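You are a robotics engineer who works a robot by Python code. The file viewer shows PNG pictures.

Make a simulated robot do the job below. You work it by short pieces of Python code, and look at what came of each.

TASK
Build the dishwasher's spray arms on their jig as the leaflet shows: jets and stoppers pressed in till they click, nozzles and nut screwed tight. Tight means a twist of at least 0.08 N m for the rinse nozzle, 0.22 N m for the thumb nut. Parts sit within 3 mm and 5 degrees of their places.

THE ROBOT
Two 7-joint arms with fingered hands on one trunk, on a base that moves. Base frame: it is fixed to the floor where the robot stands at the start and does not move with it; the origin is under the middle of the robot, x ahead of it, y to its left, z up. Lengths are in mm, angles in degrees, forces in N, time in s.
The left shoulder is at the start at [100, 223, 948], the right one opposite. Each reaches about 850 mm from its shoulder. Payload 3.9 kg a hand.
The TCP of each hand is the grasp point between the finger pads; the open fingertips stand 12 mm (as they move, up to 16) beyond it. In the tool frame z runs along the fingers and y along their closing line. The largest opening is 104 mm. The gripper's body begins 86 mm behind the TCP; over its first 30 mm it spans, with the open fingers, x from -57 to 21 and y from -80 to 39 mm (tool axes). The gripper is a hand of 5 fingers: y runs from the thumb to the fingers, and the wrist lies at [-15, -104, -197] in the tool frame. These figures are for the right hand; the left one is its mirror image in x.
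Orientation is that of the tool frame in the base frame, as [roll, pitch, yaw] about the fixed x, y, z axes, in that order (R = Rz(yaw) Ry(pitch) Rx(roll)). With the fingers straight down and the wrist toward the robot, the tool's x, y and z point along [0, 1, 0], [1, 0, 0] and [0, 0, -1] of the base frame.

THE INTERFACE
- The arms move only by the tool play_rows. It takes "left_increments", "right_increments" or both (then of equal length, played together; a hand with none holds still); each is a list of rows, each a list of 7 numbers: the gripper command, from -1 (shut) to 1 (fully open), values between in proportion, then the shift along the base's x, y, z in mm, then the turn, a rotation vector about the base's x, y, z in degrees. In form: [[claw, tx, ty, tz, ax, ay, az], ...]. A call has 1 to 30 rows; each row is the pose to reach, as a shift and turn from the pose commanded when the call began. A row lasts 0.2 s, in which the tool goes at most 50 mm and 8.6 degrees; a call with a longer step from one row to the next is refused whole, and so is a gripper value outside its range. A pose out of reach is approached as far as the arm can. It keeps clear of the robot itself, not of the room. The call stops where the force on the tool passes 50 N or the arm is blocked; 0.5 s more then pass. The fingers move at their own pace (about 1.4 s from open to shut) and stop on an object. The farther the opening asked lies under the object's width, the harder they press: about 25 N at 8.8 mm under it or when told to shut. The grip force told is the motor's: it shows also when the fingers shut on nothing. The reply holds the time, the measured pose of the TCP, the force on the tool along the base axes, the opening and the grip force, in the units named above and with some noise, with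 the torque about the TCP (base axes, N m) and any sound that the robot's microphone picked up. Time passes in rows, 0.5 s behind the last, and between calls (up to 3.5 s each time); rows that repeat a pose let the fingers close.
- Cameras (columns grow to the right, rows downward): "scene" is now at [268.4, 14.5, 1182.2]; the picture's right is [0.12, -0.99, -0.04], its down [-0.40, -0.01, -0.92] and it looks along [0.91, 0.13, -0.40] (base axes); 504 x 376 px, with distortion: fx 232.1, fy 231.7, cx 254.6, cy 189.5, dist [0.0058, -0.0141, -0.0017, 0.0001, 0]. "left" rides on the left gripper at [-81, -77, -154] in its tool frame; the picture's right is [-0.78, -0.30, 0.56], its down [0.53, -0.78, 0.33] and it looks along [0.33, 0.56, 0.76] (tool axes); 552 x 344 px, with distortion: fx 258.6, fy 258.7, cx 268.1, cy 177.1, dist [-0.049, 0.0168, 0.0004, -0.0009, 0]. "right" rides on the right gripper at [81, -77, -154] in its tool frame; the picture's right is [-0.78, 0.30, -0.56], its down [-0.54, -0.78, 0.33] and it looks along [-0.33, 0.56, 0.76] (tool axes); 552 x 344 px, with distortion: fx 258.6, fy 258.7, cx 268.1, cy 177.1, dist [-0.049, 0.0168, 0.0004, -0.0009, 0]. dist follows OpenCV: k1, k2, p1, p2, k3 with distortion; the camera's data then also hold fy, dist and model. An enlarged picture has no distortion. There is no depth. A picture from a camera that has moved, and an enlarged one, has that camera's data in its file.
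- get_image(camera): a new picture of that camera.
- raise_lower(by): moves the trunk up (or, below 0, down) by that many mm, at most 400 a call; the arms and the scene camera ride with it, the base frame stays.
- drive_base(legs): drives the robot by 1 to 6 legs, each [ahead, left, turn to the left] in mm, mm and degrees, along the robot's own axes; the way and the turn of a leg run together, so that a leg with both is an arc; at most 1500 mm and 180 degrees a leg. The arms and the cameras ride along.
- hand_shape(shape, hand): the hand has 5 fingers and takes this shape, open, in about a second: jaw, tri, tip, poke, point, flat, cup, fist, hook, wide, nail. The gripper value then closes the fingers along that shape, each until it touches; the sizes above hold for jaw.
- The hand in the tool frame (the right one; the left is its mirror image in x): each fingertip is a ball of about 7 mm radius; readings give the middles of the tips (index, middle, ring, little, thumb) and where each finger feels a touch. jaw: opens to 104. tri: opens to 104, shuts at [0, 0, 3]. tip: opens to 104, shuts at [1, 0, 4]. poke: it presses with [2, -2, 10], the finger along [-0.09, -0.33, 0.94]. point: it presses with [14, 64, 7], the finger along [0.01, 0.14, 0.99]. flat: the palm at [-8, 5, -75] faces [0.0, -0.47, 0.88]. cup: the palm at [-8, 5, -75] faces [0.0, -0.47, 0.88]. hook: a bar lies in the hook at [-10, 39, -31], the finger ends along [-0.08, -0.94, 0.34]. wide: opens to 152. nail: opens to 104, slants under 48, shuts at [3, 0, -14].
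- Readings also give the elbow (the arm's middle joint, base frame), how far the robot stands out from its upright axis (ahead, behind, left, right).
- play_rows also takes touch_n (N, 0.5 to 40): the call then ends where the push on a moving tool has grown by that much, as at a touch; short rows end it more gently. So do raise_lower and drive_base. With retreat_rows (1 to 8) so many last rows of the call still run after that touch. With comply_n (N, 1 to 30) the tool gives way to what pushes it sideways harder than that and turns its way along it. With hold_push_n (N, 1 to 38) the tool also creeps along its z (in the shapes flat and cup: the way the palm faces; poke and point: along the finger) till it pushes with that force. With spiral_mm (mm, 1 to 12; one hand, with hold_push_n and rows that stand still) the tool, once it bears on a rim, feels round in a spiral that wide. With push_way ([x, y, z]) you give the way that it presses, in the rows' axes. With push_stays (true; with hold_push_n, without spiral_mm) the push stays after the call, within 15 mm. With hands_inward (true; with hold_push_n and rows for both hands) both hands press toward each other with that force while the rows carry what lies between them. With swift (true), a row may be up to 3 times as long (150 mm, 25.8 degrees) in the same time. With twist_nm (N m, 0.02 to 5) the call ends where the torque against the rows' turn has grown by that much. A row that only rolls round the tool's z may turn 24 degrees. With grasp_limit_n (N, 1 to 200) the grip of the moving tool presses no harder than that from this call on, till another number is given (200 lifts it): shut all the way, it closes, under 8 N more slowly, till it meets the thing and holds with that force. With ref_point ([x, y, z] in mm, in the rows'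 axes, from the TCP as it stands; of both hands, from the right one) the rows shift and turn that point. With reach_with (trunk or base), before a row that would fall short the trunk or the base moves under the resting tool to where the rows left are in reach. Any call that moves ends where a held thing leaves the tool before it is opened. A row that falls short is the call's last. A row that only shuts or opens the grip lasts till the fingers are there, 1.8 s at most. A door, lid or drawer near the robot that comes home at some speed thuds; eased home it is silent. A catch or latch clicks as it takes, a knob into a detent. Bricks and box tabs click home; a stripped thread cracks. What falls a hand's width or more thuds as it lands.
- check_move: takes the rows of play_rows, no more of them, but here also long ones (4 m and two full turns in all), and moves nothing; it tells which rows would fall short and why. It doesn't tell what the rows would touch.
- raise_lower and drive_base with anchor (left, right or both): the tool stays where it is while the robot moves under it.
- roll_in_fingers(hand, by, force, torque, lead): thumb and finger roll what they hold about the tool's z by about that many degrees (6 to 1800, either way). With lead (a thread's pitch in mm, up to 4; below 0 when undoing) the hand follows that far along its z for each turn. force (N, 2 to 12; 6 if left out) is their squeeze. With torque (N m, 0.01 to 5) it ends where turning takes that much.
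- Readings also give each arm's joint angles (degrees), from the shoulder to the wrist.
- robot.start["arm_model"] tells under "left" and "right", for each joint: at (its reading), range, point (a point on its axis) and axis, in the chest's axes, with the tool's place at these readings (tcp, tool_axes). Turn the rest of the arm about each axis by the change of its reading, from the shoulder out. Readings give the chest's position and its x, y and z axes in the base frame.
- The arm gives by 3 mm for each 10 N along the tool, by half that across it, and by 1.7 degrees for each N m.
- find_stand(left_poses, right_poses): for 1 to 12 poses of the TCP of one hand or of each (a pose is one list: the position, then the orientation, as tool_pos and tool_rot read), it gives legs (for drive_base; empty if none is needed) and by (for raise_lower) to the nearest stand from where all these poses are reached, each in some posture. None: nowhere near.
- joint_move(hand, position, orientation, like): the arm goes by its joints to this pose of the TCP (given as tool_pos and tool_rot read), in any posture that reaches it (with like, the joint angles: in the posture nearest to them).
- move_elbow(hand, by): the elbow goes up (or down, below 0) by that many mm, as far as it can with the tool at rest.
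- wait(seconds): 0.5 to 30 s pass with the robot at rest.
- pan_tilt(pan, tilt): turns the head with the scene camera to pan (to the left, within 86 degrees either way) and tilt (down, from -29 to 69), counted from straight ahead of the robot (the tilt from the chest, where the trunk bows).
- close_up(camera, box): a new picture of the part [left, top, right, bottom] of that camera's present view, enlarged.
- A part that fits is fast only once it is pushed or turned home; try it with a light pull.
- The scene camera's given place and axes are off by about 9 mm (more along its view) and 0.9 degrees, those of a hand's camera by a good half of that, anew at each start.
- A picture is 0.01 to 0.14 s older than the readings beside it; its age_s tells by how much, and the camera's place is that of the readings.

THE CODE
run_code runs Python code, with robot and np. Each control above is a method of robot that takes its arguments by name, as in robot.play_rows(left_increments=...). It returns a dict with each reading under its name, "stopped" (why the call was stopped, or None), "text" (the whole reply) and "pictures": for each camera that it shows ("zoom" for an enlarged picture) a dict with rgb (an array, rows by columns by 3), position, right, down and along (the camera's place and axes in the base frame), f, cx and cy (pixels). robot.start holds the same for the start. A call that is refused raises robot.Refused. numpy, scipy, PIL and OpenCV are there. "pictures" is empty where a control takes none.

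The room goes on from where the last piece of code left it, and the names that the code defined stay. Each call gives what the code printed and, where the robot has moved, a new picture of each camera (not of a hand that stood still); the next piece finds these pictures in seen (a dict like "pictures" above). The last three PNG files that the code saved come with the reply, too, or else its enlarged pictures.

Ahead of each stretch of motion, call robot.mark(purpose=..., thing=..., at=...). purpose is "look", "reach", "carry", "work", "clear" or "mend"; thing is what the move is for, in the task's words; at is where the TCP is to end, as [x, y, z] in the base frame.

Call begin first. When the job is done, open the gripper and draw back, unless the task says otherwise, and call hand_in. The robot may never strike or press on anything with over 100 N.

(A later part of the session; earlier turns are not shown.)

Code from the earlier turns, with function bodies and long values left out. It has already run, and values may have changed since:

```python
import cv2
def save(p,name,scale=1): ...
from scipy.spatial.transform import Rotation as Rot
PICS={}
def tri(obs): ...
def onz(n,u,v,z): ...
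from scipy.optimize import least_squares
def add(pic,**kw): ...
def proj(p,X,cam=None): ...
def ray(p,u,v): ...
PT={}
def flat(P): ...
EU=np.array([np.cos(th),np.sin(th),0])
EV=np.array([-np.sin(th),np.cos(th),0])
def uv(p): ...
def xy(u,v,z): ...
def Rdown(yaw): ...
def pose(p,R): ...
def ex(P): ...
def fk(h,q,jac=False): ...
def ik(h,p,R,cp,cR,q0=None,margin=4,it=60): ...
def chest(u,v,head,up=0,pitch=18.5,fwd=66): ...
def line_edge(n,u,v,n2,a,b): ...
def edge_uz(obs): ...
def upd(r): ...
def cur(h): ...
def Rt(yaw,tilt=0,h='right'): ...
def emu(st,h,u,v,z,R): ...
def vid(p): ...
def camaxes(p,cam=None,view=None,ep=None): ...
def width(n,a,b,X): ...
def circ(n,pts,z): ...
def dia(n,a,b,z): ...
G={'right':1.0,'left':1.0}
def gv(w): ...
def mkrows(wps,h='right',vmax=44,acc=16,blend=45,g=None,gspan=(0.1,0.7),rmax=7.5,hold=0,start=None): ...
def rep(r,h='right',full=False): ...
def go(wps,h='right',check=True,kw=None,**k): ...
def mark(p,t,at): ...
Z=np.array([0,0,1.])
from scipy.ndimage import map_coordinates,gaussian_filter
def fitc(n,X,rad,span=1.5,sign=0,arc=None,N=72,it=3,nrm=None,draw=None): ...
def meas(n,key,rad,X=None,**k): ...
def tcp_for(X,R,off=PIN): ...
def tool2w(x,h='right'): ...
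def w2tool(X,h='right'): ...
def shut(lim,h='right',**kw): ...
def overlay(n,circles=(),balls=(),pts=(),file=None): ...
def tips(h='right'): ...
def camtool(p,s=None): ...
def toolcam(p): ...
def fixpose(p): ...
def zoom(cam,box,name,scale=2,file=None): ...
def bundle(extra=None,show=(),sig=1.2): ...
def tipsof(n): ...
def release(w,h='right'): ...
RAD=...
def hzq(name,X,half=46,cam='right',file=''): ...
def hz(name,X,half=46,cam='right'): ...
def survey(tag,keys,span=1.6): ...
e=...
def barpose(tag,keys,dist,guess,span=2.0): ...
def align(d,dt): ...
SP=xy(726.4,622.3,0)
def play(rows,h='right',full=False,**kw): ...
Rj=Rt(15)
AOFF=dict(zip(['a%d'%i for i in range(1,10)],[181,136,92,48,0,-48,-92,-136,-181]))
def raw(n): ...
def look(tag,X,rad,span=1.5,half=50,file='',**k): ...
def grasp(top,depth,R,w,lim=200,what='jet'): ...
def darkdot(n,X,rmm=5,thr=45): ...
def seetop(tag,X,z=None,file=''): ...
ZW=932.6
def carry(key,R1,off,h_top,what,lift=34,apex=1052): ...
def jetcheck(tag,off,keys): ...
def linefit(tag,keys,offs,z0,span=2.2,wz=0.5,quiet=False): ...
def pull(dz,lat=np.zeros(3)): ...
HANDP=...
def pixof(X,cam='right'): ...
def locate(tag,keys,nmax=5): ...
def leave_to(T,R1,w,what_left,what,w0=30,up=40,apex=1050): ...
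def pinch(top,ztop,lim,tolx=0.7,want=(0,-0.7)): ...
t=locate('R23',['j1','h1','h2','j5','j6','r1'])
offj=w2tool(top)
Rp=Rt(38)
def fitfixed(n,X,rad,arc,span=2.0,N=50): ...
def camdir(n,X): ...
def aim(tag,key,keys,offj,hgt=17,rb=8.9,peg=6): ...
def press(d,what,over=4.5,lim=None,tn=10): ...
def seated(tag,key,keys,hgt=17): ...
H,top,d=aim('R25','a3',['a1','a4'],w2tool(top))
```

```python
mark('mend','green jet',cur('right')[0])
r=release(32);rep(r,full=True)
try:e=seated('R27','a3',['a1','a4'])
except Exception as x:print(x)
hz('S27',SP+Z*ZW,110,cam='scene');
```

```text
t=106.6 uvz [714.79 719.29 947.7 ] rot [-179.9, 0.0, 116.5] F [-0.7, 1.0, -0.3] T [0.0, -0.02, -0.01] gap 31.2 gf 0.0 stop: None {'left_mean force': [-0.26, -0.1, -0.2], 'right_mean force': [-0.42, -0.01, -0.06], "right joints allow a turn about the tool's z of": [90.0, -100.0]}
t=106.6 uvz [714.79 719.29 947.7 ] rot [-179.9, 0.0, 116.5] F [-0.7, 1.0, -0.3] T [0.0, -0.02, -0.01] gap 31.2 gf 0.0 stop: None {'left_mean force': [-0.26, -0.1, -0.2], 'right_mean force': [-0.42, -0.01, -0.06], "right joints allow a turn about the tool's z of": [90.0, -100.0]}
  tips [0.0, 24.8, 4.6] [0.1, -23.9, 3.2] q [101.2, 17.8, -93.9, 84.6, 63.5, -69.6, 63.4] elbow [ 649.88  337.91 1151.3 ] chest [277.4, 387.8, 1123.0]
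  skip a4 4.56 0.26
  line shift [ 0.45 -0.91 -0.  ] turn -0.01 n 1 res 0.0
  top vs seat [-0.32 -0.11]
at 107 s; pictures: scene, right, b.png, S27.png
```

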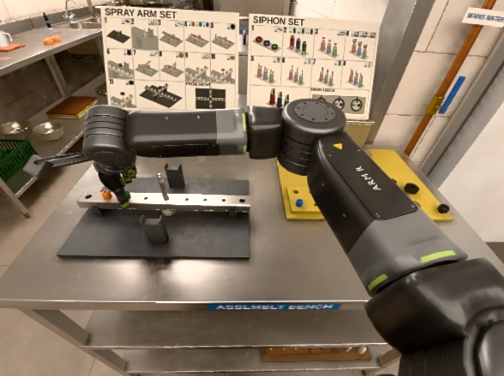

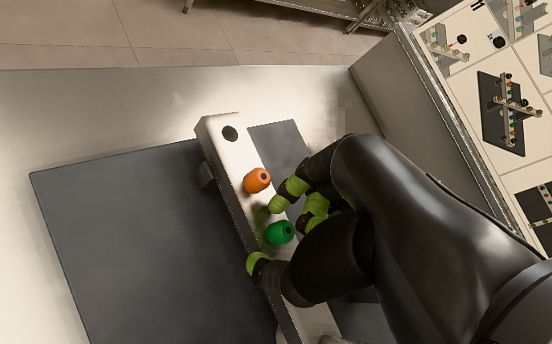

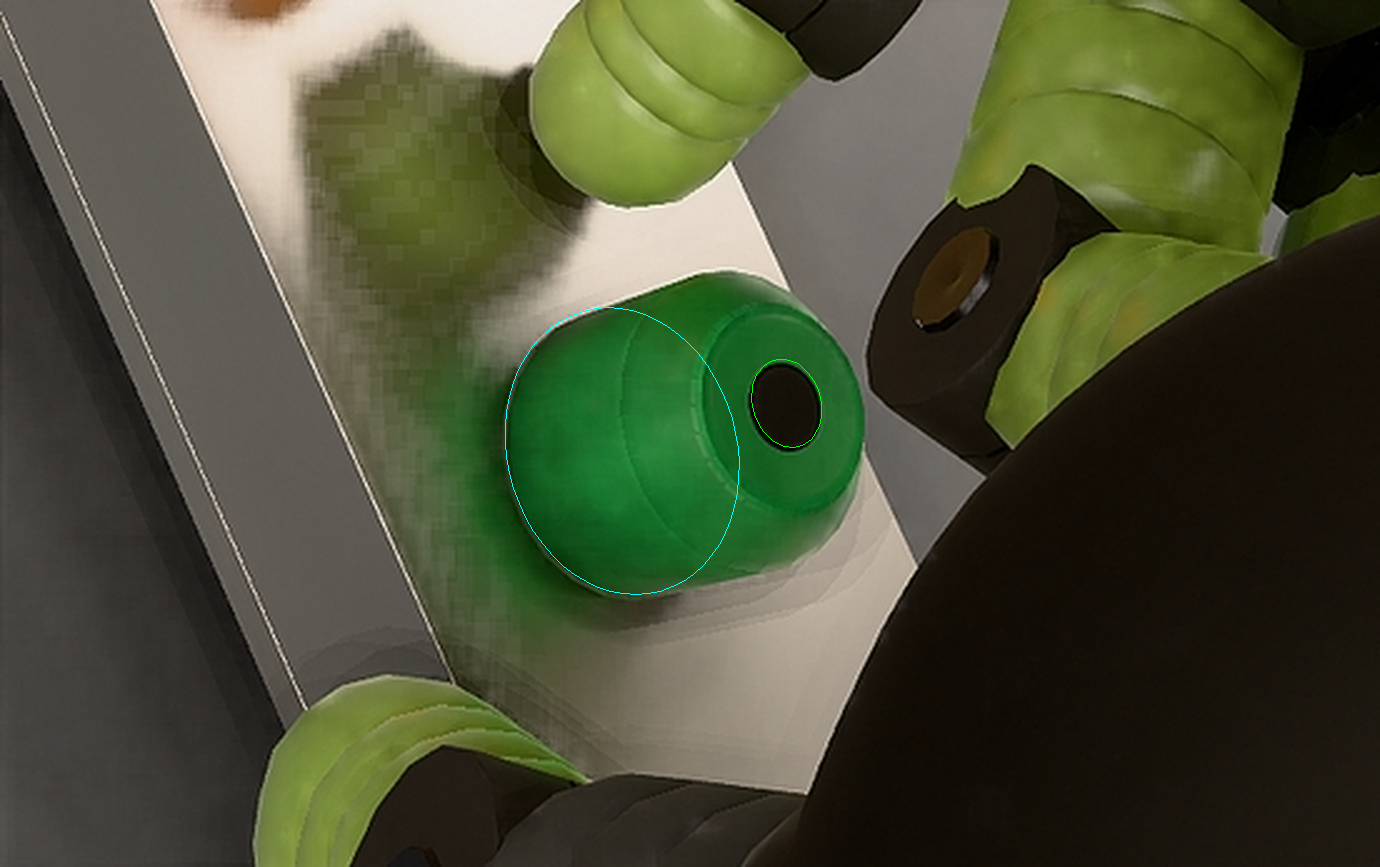

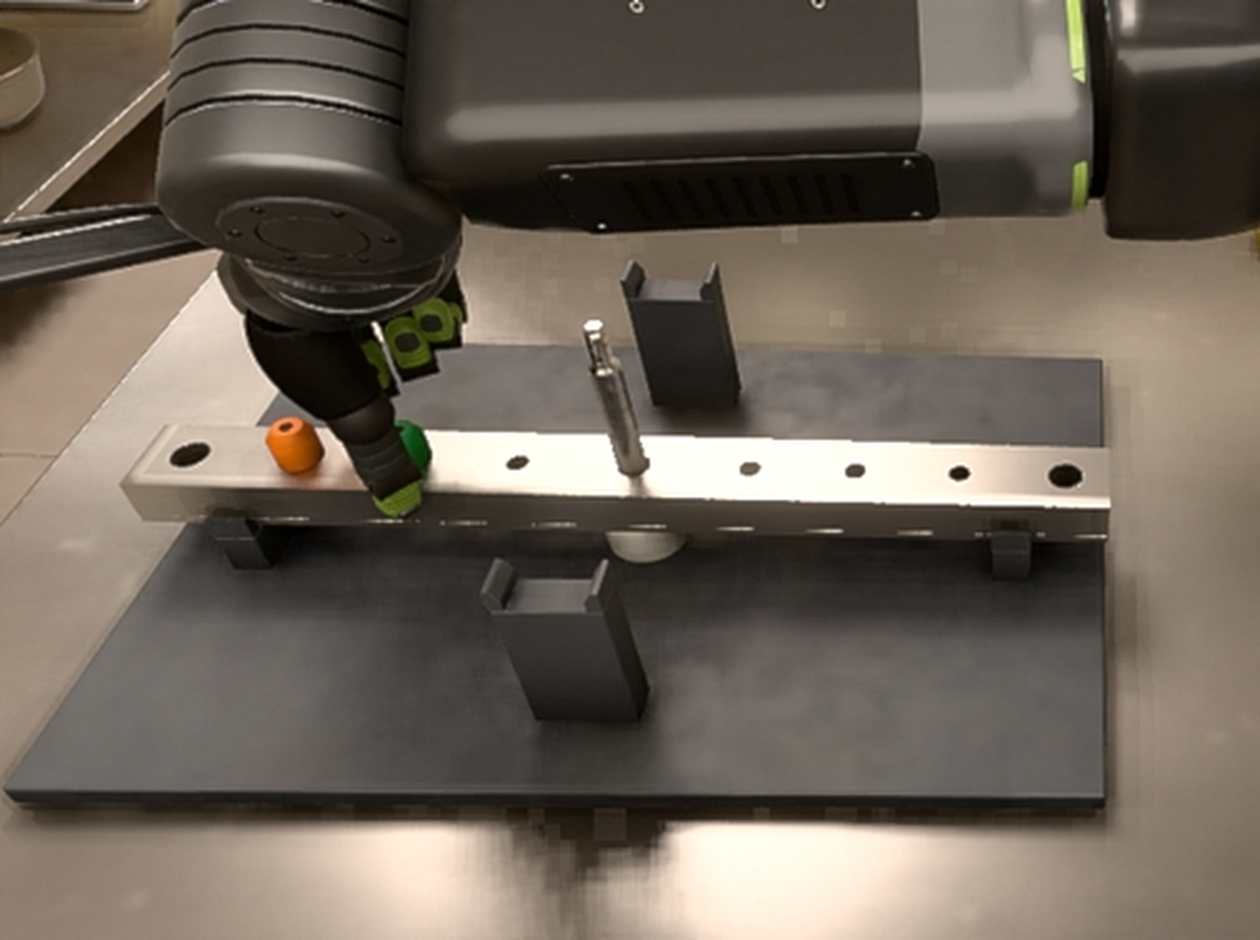

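```python
p,R=cur('right');T=tcp_for(PT['j1']-Z*8,Rj);a=uv(p);b=uv(T)
mark('reach','blue jet',T)
r=go([(p*[1,1,0]+Z*1050,R,40),(xy(735,540,1050),Rt(28),90),(T+Z*70,Rj,30),(T+Z*36,Rj)],acc=13)
r=upd(robot.hand_shape(shape='tri',hand='right'));G['right']=1.0;rep(r,full=True);print(r['right_fingertips'])
t=locate('R28',['h1','h2','j4','j5','a9','r1']);top=seetop('R28',PT['j1']+t)
T=tcp_for(top-Z*8,Rj)
r=go([(T,Rj)],vmax=10,acc=4,g=gv(32),gspan=(0,0.45),hold=2,check=False);print(r['right_fingertips'])
t=locate('R29',['h1','h2','j4','j5','a9','r1']);top=seetop('R29',PT['j1']+t,file=None)
```

```text
t=110.8 uvz [758.81 282.85 952.8 ] rot [179.8, 0.3, 93.2] F [-0.1, -0.2, -0.4] T [-0.01, 0.03, -0.02] gap 31.2 gf 0.0 stop: None {"right joints allow a turn about the tool's z of": [130.0, -210.0]}
  tips [0.0, 24.8, 4.6] [0.1, -23.9, 3.2] q [101.6, 89.4, -90.1, 124.8, 64.7, -71.7, 52.6] elbow [ 512.89  -19.91 1123.  ] chest [275.9, 385.8, 1120.3]
t=111.7 uvz [758.93 282.78 952.6 ] rot [179.9, 0.3, 93.2] F [0.6, -0.3, -0.3] T [-0.01, -0.01, 0.0] gap 102.7 gf 0.0 stop: None {}
  tips [7.8, 58.4, 3.1] [0.2, -58.9, 1.5] q [101.6, 89.4, -90.1, 124.8, 64.7, -71.6, 52.6] elbow [ 512.89  -19.91 1123.  ] chest [276.0, 385.7, 1120.3]
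[[7.8, 58.4, 3.1], [-9.4, 55.5, 3.9], [-25.0, -7.1, -56.2], [-36.2, -7.5, -62.4], [0.2, -58.9, 1.5]]
  locate [ 0.07 -0.98  0.65] ['h1', 'a9'] res 0.3
  R28 [743.48 291.54 919.15] tool [ 12.62 -12.73  33.36]
t=113.8 uvz [743.15 291.87 914.3 ] rot [-179.8, -0.3, 93.2] F [-0.2, -0.2, 0.3] T [0.01, 0.04, 0.0] gap 29.7 gf 0.0 stop: None {'left_mean force': [-0.11, -0.03, -0.14], 'right_mean force': [-0.01, -0.09, 0.07], "right joints allow a turn about the tool's z of": [120.0, -220.0]}
  tips [9.6, 22.8, 4.5] [-0.3, -24.1, 3.5] q [96.9, 89.9, -93.1, 128.2, 58.7, -67.4, 58.6] elbow [ 512.41  -21.03 1117.8 ] chest [275.9, 385.8, 1120.3]
[[9.6, 22.8, 4.5], [-8.8, 23.1, 4.4], [-25.0, -7.1, -56.2], [-37.1, -7.2, -62.1], [-0.3, -24.1, 3.5]]
  locate [ 0.77 -0.49  0.1 ] ['a9', 'r1'] res 0.8
  R29 [743.98 291.93 918.6 ] tool [-0.13  0.8  -4.3 ]
at 114 s; pictures: scene, right, R29.png
```

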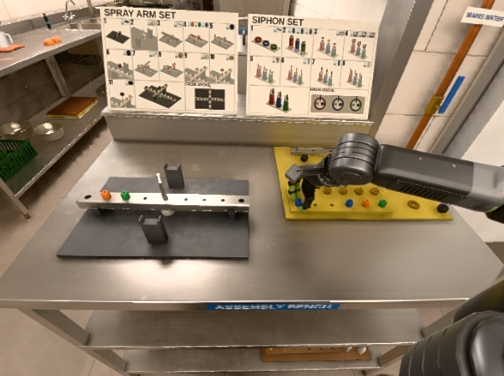

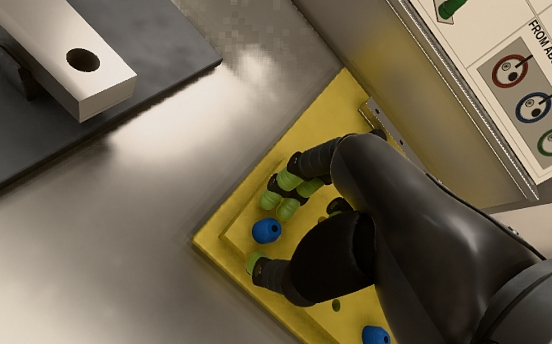

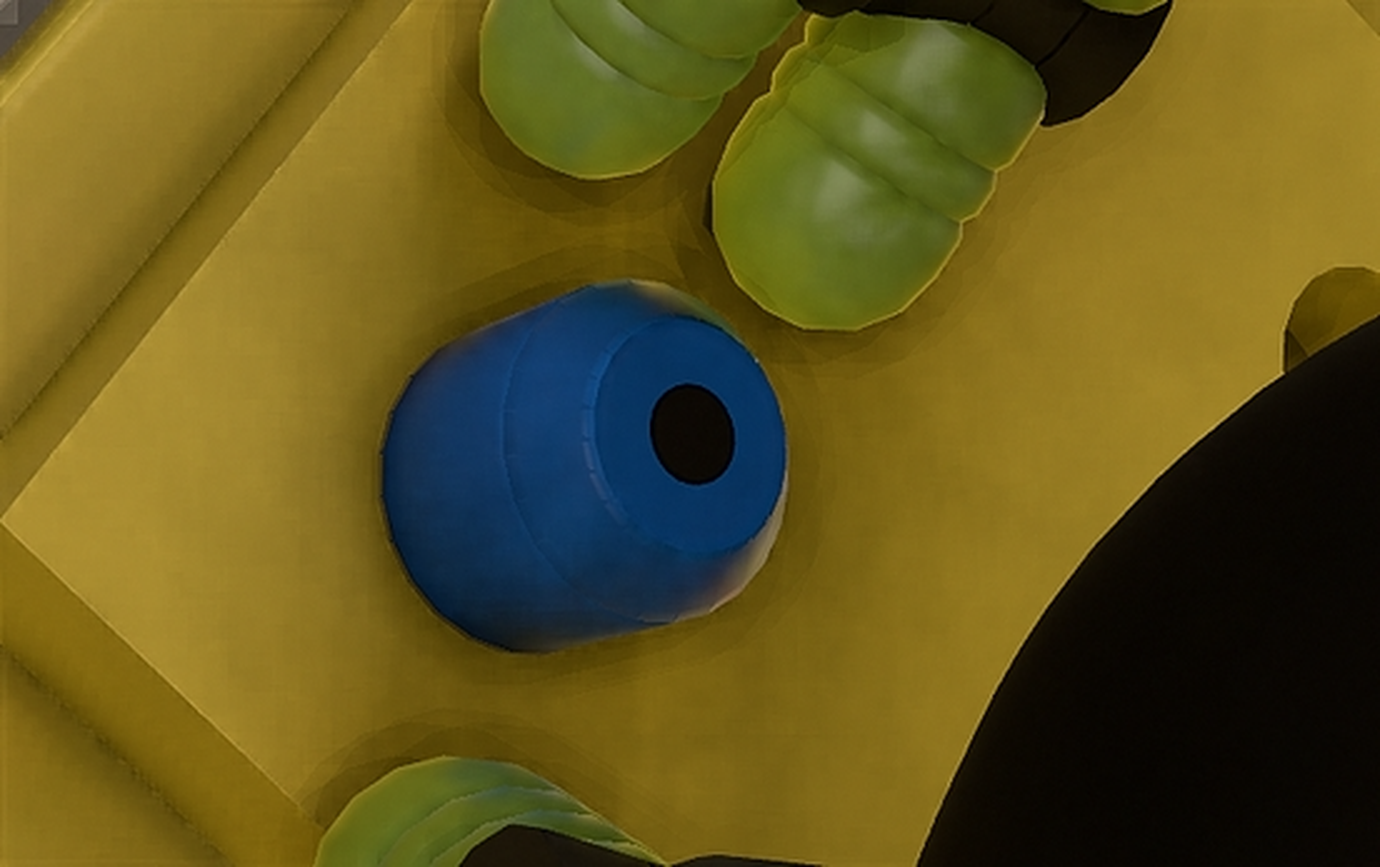

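```python
CMD={'p':cur('right')[0]}
def play(rows,h='right',full=False,free=False,**kw):
    r=upd(robot.play_rows(**{h+'_increments':rows},**kw));G[h]=rows[-1][0]
    if h=='right':
        CMD['p']=CMD['p']+np.array(rows[-1][1:4]);p,R=cur(h)
        if r.get('stopped') or 'hold_push_n' in kw or 'comply_n' in kw:CMD['p']=p
        e=p-CMD['p'];print('  meas-cmd',uv(e))
        if free:CMD['p']=CMD['p']+e*(0.5 if np.linalg.norm(e)<3 else 1)
    rep(r,h,full);return r
def go(wps,h='right',check=True,kw=None,usecmd=True,**k):
    p,R=cur(h);far=np.linalg.norm(wps[-1][0]-p)>80
    rows=mkrows(wps,h,start=(CMD['p'],R) if (h=='right' and far and usecmd) else None,**k)
    if check:
        t=robot.check_move(**{h+'_increments':rows})['text']
        if not t.startswith('every'):print(len(rows),t);raise RuntimeError('out of reach')
    return play(rows,h,True,free=not kw,**(kw or {}))
r=pinch(top,-4.3,16,tolx=1.2,want=(0.3,1.0));print(r['right_fingertips'])
top=seetop('R30',top);offj=w2tool(top)
Rp=Rt(42);r=carry('a4',Rp,offj,30,'blue jet');print(r['right_fingertips'])
H,top,d=aim('R31','a4',['a1','a6','a7'],offj);hz('S31',top,60,cam='scene');
```

```text
adjust [0. 0. 0.]
  meas-cmd [ 0.02 -0.1   0.1 ]
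t=116.2 uvz [743.17 291.77 914.4 ] rot [-179.9, -0.4, 93.1] F [-0.3, 2.1, 1.8] T [0.04, -0.02, 0.04] gap 8.4 gf 14.7 stop: None {'left_mean force': [-0.06, 0.16, 0.02], 'right_mean force': [0.34, 0.45, 0.81], 'right_touch': [[6.3, 8.0, 6.5], [-6.2, 8.0, 2.0], None, None, [0.3, -8.3, 3.4]], "right joints allow a turn about the tool's z of": [120.0, -220.0]}
  tips [9.0, 9.8, 5.2] [-0.6, -12.1, 3.2] q [96.8, 90.1, -93.1, 128.2, 58.7, -67.1, 58.5] elbow [ 507.44  -19.71 1118.5 ] chest [275.8, 386.3, 1120.3]
[[9.0, 9.8, 5.2], [-8.7, 10.9, 3.0], [-24.6, -6.0, -65.5], [-37.2, -5.6, -69.7], [-0.6, -12.1, 3.2]]
  R30 [743.77 290.98 918.6 ] tool [-0.88  0.37 -4.2 ]
  meas-cmd [-0.33 -0.93  0.3 ]
t=120.5 uvz [725.68 669.67 958.7 ] rot [180.0, 0.2, 120.1] F [-0.3, 0.3, -0.2] T [-0.02, 0.03, 0.02] gap 6.9 gf 11.1 stop: None {'left_mean force': [0.19, -0.04, 0.03], 'right_mean force': [0.25, 0.15, -0.07], 'right_touch': [[5.4, 6.6, 5.0], [-5.4, 7.5, 4.3], None, None, [0.0, -8.1, 3.4]], "right joints allow a turn about the tool's z of": [120.0, -110.0]}
  tips [9.0, 9.8, 5.2] [0.2, -12.6, 3.0] q [101.8, 27.0, -92.8, 92.8, 65.1, -68.5, 58.5] elbow [ 658.11  286.82 1156.3 ] chest [277.6, 386.5, 1122.2]
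[[9.0, 9.8, 5.2], [-8.7, 10.9, 3.0], [-25.1, -4.7, -66.0], [-36.6, -4.6, -69.7], [0.2, -12.6, 3.0]]
  skip a6 4.53 0.29
  skip a7 3.66 0.2
  line shift [ 2.13 -1.84  0.02] turn -0.03 n 1 res 0.0
  R31 [726.28 669.49 962.91] tool [-0.55  0.32 -4.2 ]
  lean [0.28 1.34] res 0.03 to go [  2.86  -0.59 -12.68]
at 121 s; pictures: scene, right, a.png, S31.png
```

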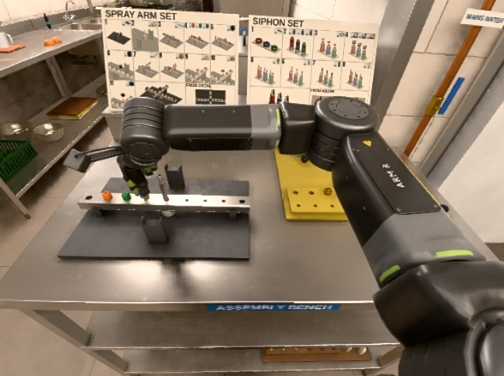

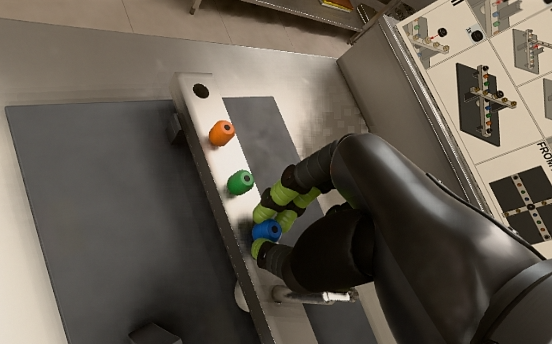

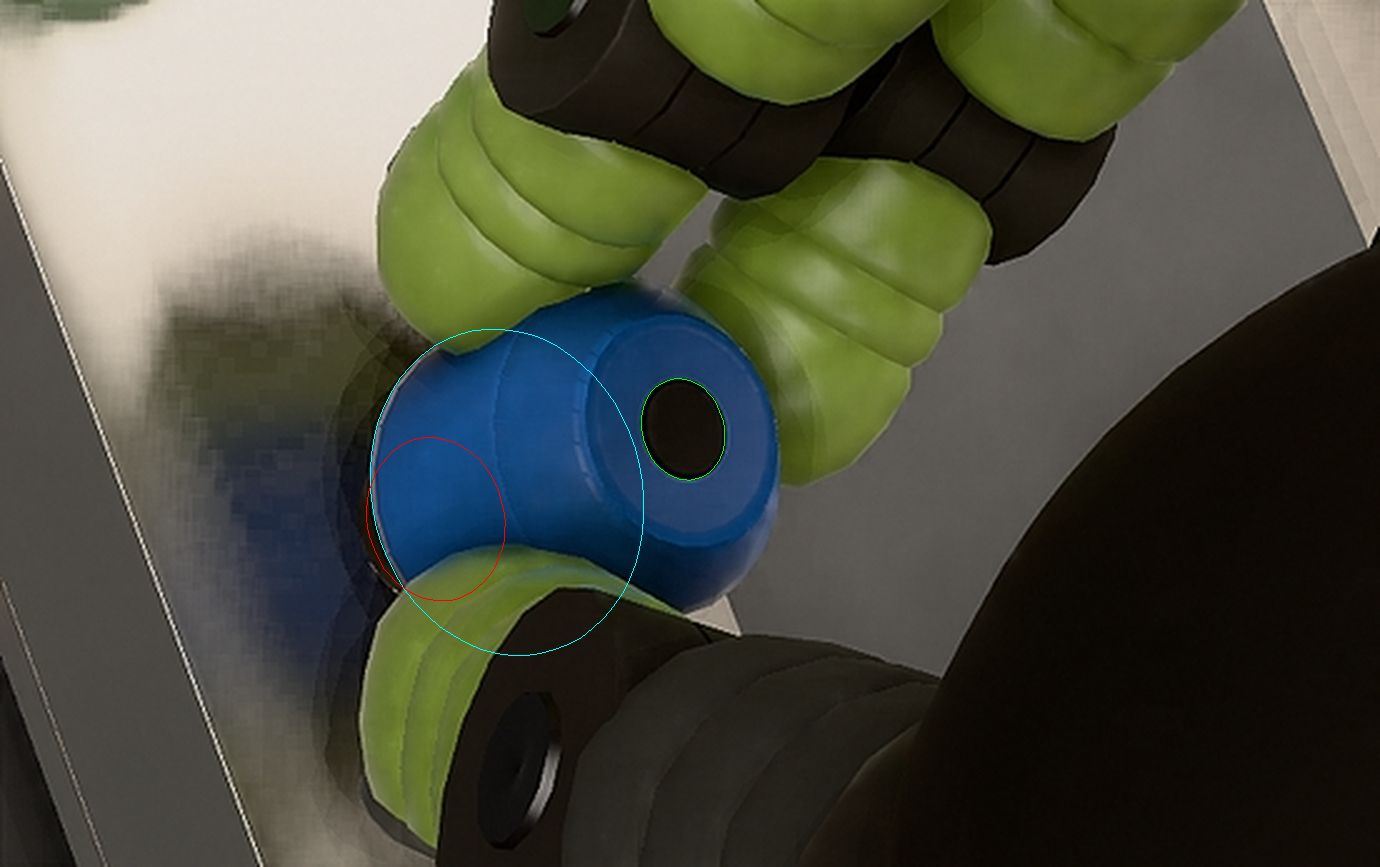

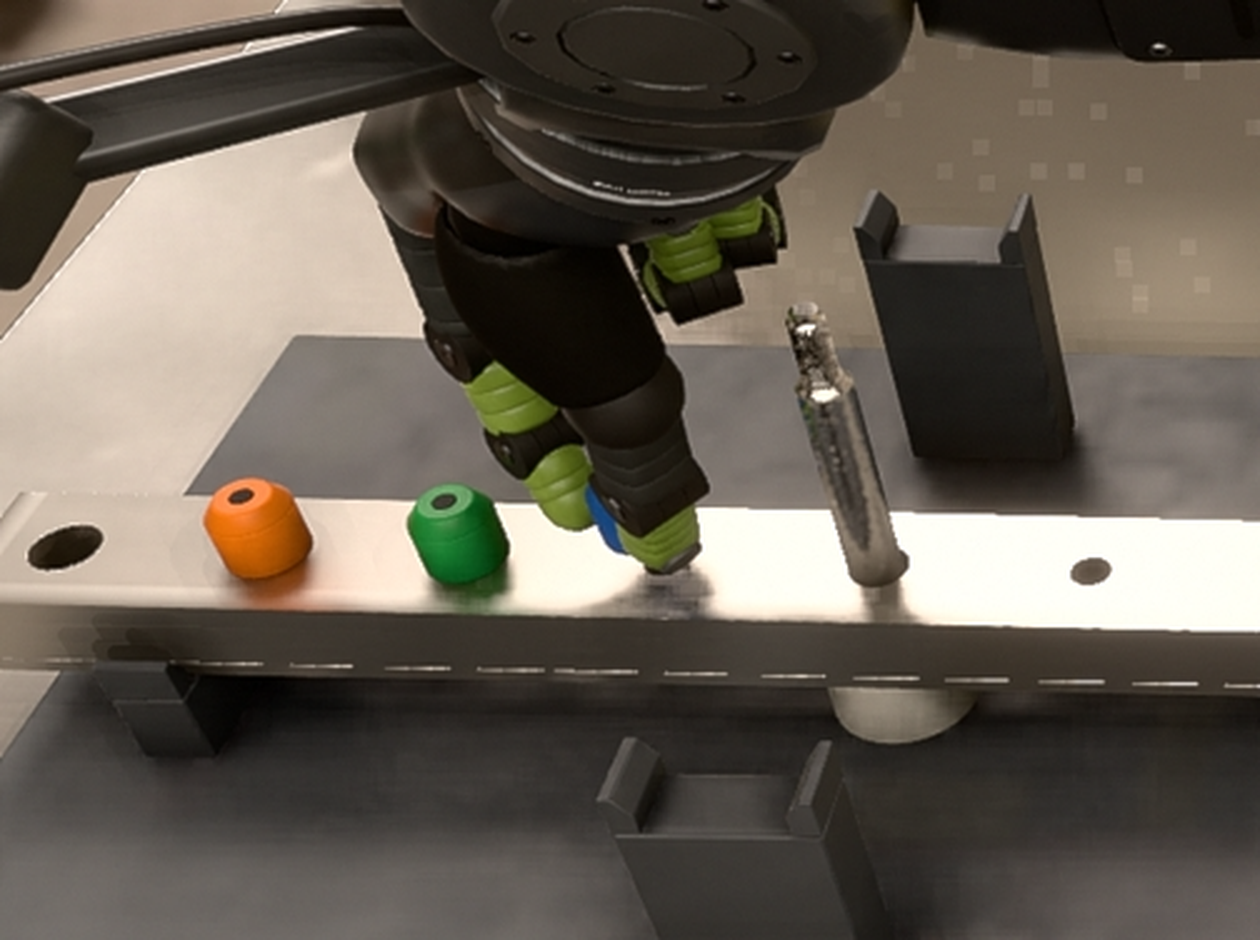

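```python
HGT={'a2':17,'a3':17}
def visible(X,m=12):
    q=pixof(X);return m<q[0]<552-m and m<q[1]<344-m and cv2.pointPolygonTest(HANDP,(float(q[0]),float(q[1])),False)<=0
def linefit(tag,keys,offs,z0,span=2.4):
    obs=[]
    for k in keys:
        hg=HGT.get(k,0);X0=PT[k]+Z*hg;n=tag+k;r0=RAD[k]
        if not visible(X0):continue
        hzq(n,X0,50);raw(n)
        try:
            if hg:r0=2.6 if k[0]=='a' else 1.3;X0=onz(n,*darkdot(n,X0),X0[2])
            X,rad,e=fitc(n,X0,r0,span=min(span,r0*0.52))
        except Exception:print('  fail',k);continue
        if e<0.12 and abs(rad-r0)<0.45:obs.append((n,proj(n,X),offs[k],hg))
        else:print('  skip',k,round(rad,2),round(e,2))
    k0,k1=max(offs,key=offs.get),min(offs,key=offs.get);d0=PT[k0]-PT[k1];d0[2]=0;d0/=np.linalg.norm(d0);c0=PT[k0]-d0*offs[k0];c0[2]=z0
    def un(x):return c0+x[:3],Rot.from_euler('z',x[3],degrees=True).apply(d0)
    def f(x):
        c,d=un(x);return np.concatenate([(proj(n,c+d*s+Z*hg)-q)/(3 if hg else 1.5) for n,q,s,hg in obs]+[[x[2]/0.8,x[3]/0.2,x[0]/3,x[1]/3]])
    s=least_squares(f,np.zeros(4));c,d=un(s.x);print('  line shift',uv(s.x[:3]),'turn',round(s.x[3],2),'n',len(obs),'res',np.abs(s.fun[:-4]).max().round(1) if obs else None)
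    return {k:c+d*o for k,o in offs.items()}
AK=['a1','a2','a3','a4','a6','a7','a8','a9']
H,top,d=aim('R32','a4',['a1','a2','a3'],offj)
r=press(d,'blue jet');e=seated('R33','a4',['a1','a2','a3']);print(r['right_fingertips'])
```

```text
line shift [ 2.04 -1.7  -0.17] turn -0.1 n 3 res 0.4
  R32 [726.28 669.49 962.91] tool [-0.56  0.33 -4.2 ]
  lean [0.3  1.34] res 0.03 to go [  2.82  -0.45 -12.87]
  meas-cmd [-0.83  2.37  4.72]
t=122.7 uvz [727.84 672.06 945.9 ] rot [179.6, 0.1, 120.3] F [-0.7, 0.4, 8.5] T [0.05, -0.02, 0.04] gap 7.1 gf 16.0 stop: None {'right_touch': [[5.7, 8.1, 7.6], [-5.6, 7.5, 5.6], None, None, [0.6, -9.8, 3.8]], "right joints allow a turn about the tool's z of": [120.0, -110.0], 'heard': 'snap'}
  tips [8.3, 8.9, 4.2] [0.2, -12.6, 3.0] q [100.1, 27.3, -93.2, 92.7, 63.3, -67.2, 58.7] elbow [ 659.31  283.49 1144.5 ] chest [275.3, 387.6, 1122.8]
  line shift [ 1.98  0.9  -0.15] turn 0.07 n 3 res 0.5
  top vs seat [-0.07 -0.03]
[[8.3, 8.9, 4.2], [-8.7, 10.9, 3.0], [-25.1, -4.7, -66.0], [-36.6, -4.6, -69.7], [0.2, -12.6, 3.0]]
at 123 s; pictures: scene, right, a.png, b.png
```

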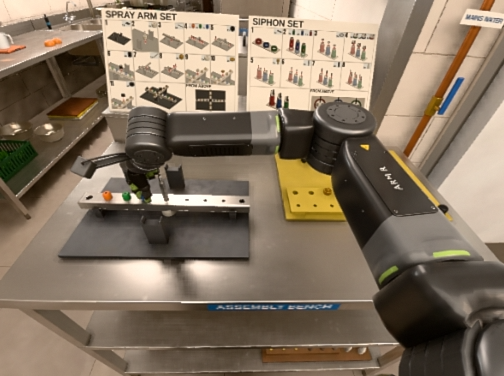

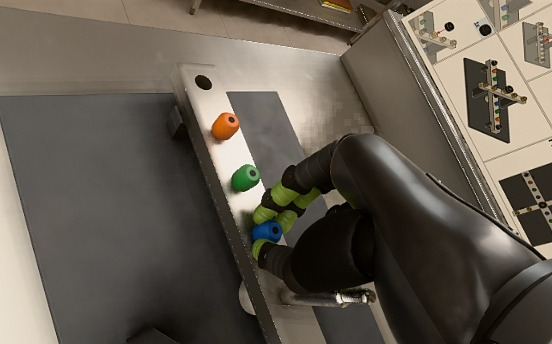

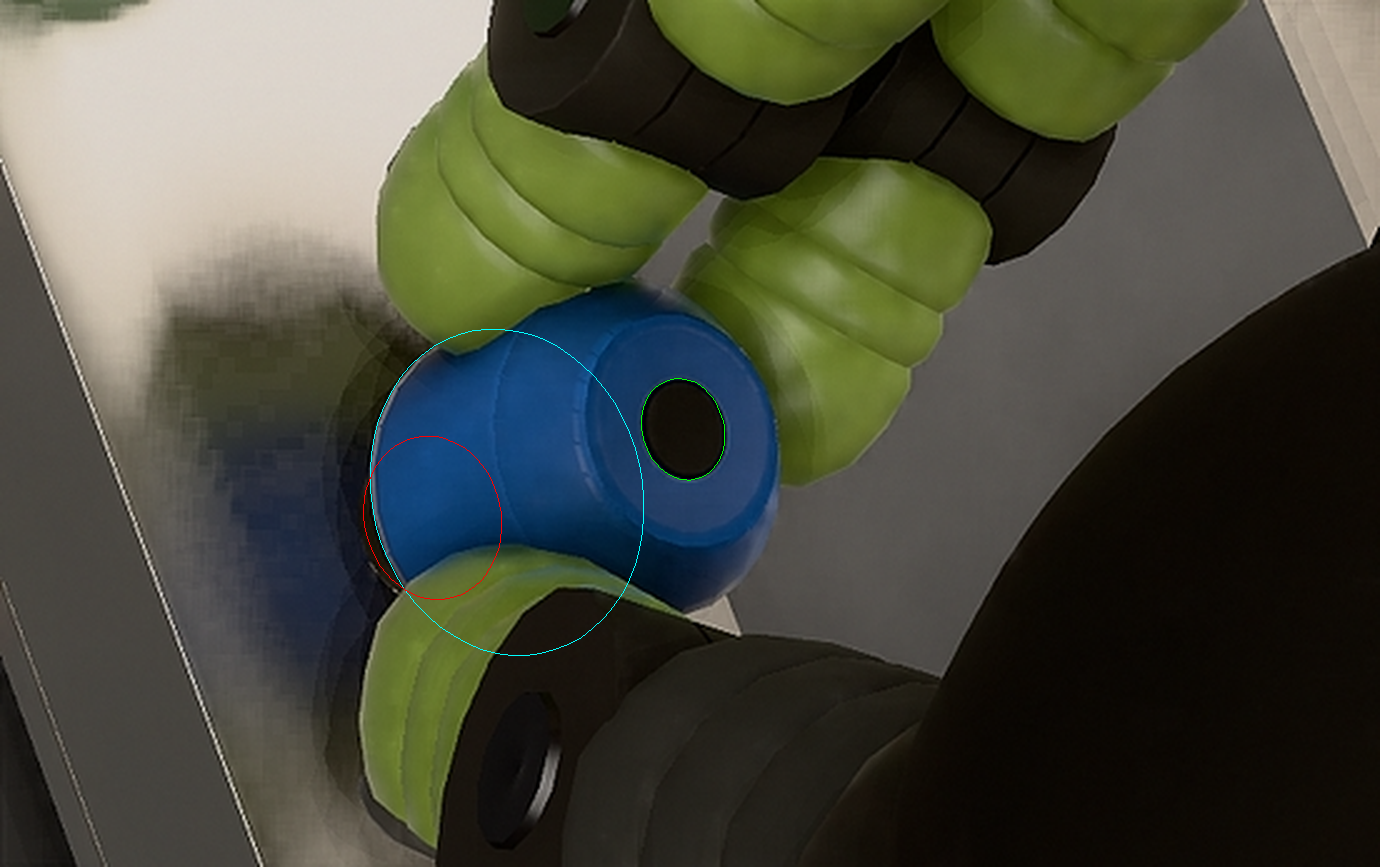

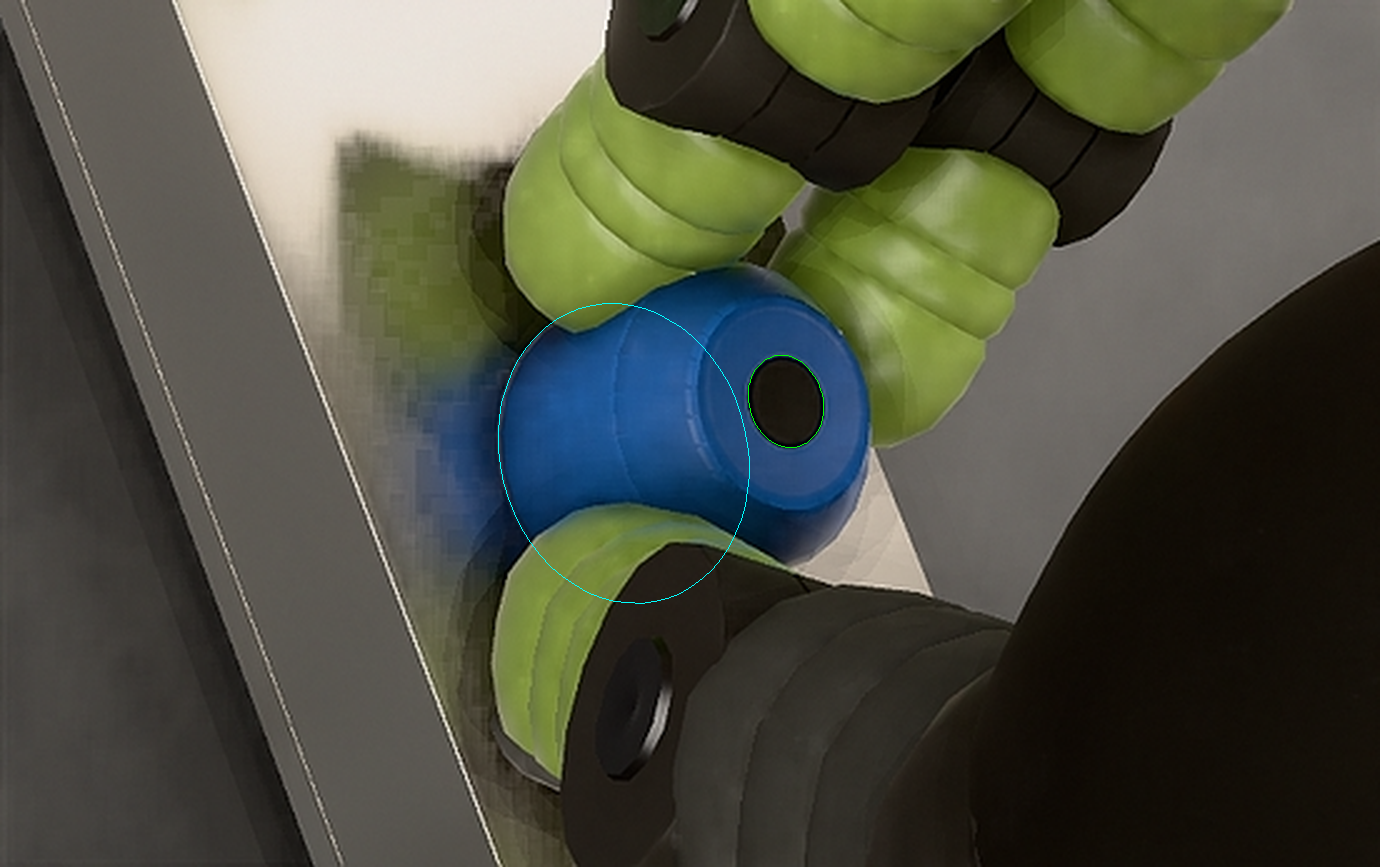

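```python
mark('work','blue jet, light pull',cur('right')[0]+Z*2)
r=pull(7);e=seated('R34','a4',['a1','a2','a3']);HGT['a4']=17
PT['hj2']=PT['j2']-Z*17;PT['hj3']=PT['j3']-Z*17;PT['hj1']=PT['j1']-Z*17
if e<0.8:
    Rj=Rt(5);r=leave_to(tcp_for(PT['j4']-Z*8.2,Rj,[0.3,0.8,4]),Rj,32,'blue jet','second blue jet',w0=26)
    look('R35h',PT['hj2'],5,span=2)
    t=locate('R35',['h1','h2','j6','r1','n1']);top=seetop('R35',PT['j4']+t)
```

```text
meas-cmd [-0.96  2.04 -1.78]
t=123.6 uvz [727.7  671.73 946.4 ] rot [179.9, 0.2, 120.2] F [-0.6, 1.6, -2.1] T [0.06, -0.04, 0.03] gap 7.0 gf 16.2 stop: None {'left_mean force': [0.28, 0.22, 0.16], 'right_mean force': [-0.56, 1.16, -0.5], 'right_touch': [[5.4, 6.7, 4.9], [-5.7, 8.1, 4.5], None, None, [0.6, -8.0, 2.5]], "right joints allow a turn about the tool's z of": [120.0, -110.0]}
  line shift [2.21 0.8  0.03] turn 0.04 n 3 res 0.5
  top vs seat [-0.14 -0.04]
  meas-cmd [ 0.5  -0.11 -0.28]
t=125.2 uvz [729.17 669.58 947.9 ] rot [180.0, 0.2, 120.1] F [-1.0, 0.3, -0.1] T [-0.04, 0.02, -0.02] gap 25.3 gf 0.0 stop: None {'left_mean force': [-0.01, -0.19, 0.15], 'right_mean force': [-0.42, 0.8, -0.49], "right joints allow a turn about the tool's z of": [120.0, -110.0]}
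  meas-cmd [-0.4   0.18 -0.58]
t=130.0 uvz [741.7  157.38 913.7 ] rot [179.8, -0.4, 83.5] F [-0.4, 0.1, 0.1] T [0.02, 0.03, -0.04] gap 30.3 gf 0.2 stop: None {'left_mean force': [-0.08, 0.02, -0.07], 'right_mean force': [0.03, 0.21, -0.17], "right joints allow a turn about the tool's z of": [130.0, -200.0]}
  tips [8.9, 23.3, 4.2] [-0.4, -23.9, 3.2] q [107.0, 109.6, -100.3, 124.6, 62.6, -64.5, 43.8] elbow [ 405.37  -61.37 1097.2 ] chest [276.0, 385.3, 1120.8]
  R35h [742.4  247.26 901.4 ] d [-0.8  -0.32] dia 9.91 res 0.02
  locate [-0.51 -0.25 -0.67] ['h1', 'h2', 'n1'] res 0.2
  R35 [742.56 157.59 917.81] tool [ 0.17  0.9  -4.1 ]
at 130 s; pictures: scene, right, b.png
```

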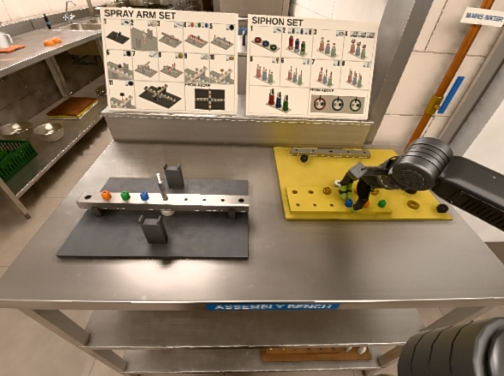

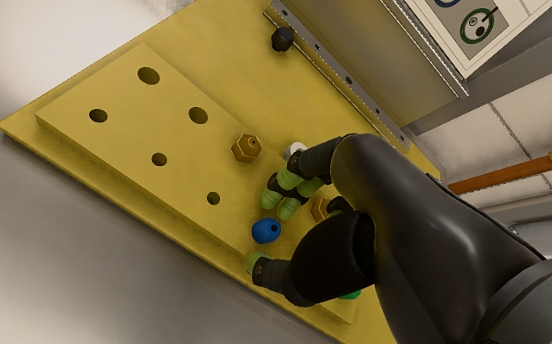

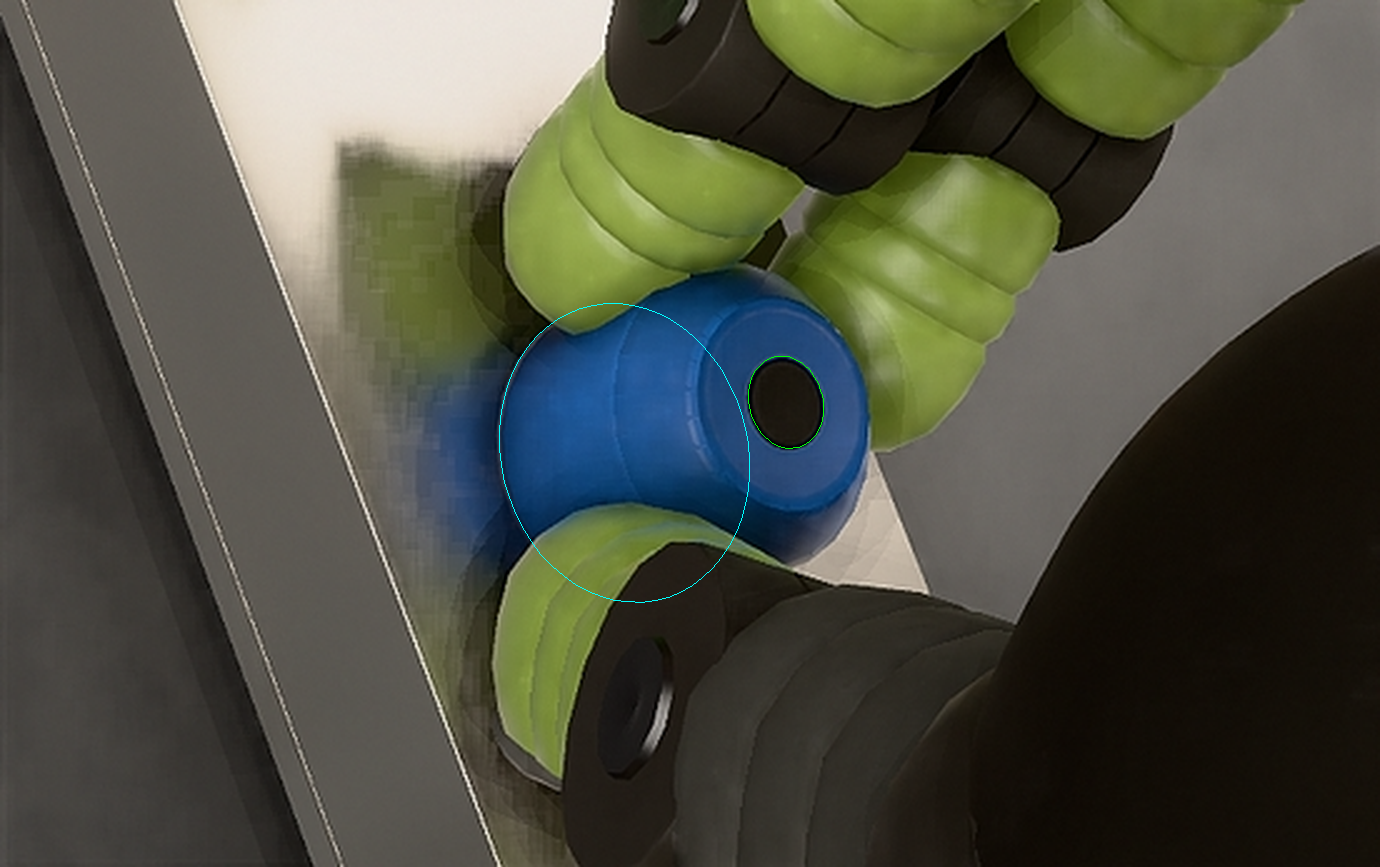

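```python
for k in('hj1','hj2','hj3'):RAD[k]=4.95
r=pinch(top,-4.3,16,tolx=1.2,want=(0.3,1.0))
top=seetop('R36',top);offj=w2tool(top)
Rp=Rt(8);r=carry('a6',Rp,offj,30,'second blue jet')
H,top,d=aim('R37','a6',AK,offj)
```

```text
adjust [0. 0. 0.]
  meas-cmd [-0.28 -0.03 -0.19]
t=131.6 uvz [741.62 157.26 913.8 ] rot [179.8, -0.4, 83.5] F [0.0, -0.8, 0.5] T [0.03, 0.01, 0.03] gap 9.1 gf 11.4 stop: None {'left_mean force': [0.05, 0.14, 0.01], 'right_mean force': [-0.05, 0.23, 0.77], 'right_touch': [[5.5, 9.0, 4.3], [-5.3, 9.1, 3.8], None, None, [0.6, -7.2, 2.6]], "right joints allow a turn about the tool's z of": [130.0, -200.0]}
  tips [9.3, 12.3, 3.4] [1.1, -12.1, 3.5] q [107.0, 109.6, -100.3, 124.6, 62.7, -64.6, 43.7] elbow [ 405.37  -61.37 1097.2 ] chest [276.0, 385.3, 1120.8]
  R36 [743.99 156.49 917.81] tool [-0.95  2.31 -4.01]
  meas-cmd [ 1.1  -1.61  0.31]
t=135.5 uvz [724.41 573.21 958.9 ] rot [-180.0, 0.2, 86.3] F [0.8, -0.3, -0.7] T [-0.02, 0.01, 0.03] gap 8.8 gf 16.5 stop: None {'left_mean force': [-0.15, -0.04, -0.07], 'right_mean force': [-0.16, 0.28, -0.07], 'right_touch': [[6.1, 9.2, 4.8], [-6.0, 9.6, 4.1], None, None, [-0.6, -6.0, 3.2]], "right joints allow a turn about the tool's z of": [120.0, -220.0]}
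  tips [9.3, 12.3, 3.4] [-0.2, -10.8, 2.1] q [104.4, 34.3, -94.5, 106.8, 60.8, -90.6, 93.0] elbow [ 660.    242.68 1160.8 ] chest [276.6, 386.5, 1120.8]
  fail a2
  fail a3
  line shift [ 1.4  -1.36  0.22] turn -0.16 n 2 res 0.1
  R37 [727.15 572.35 962.91] tool [-1.24  2.59 -4.  ]
  lean [ 2.41 -0.27] res 0.1 to go [  0.82   0.39 -12.49]
at 136 s; pictures: scene, right, a.png
```

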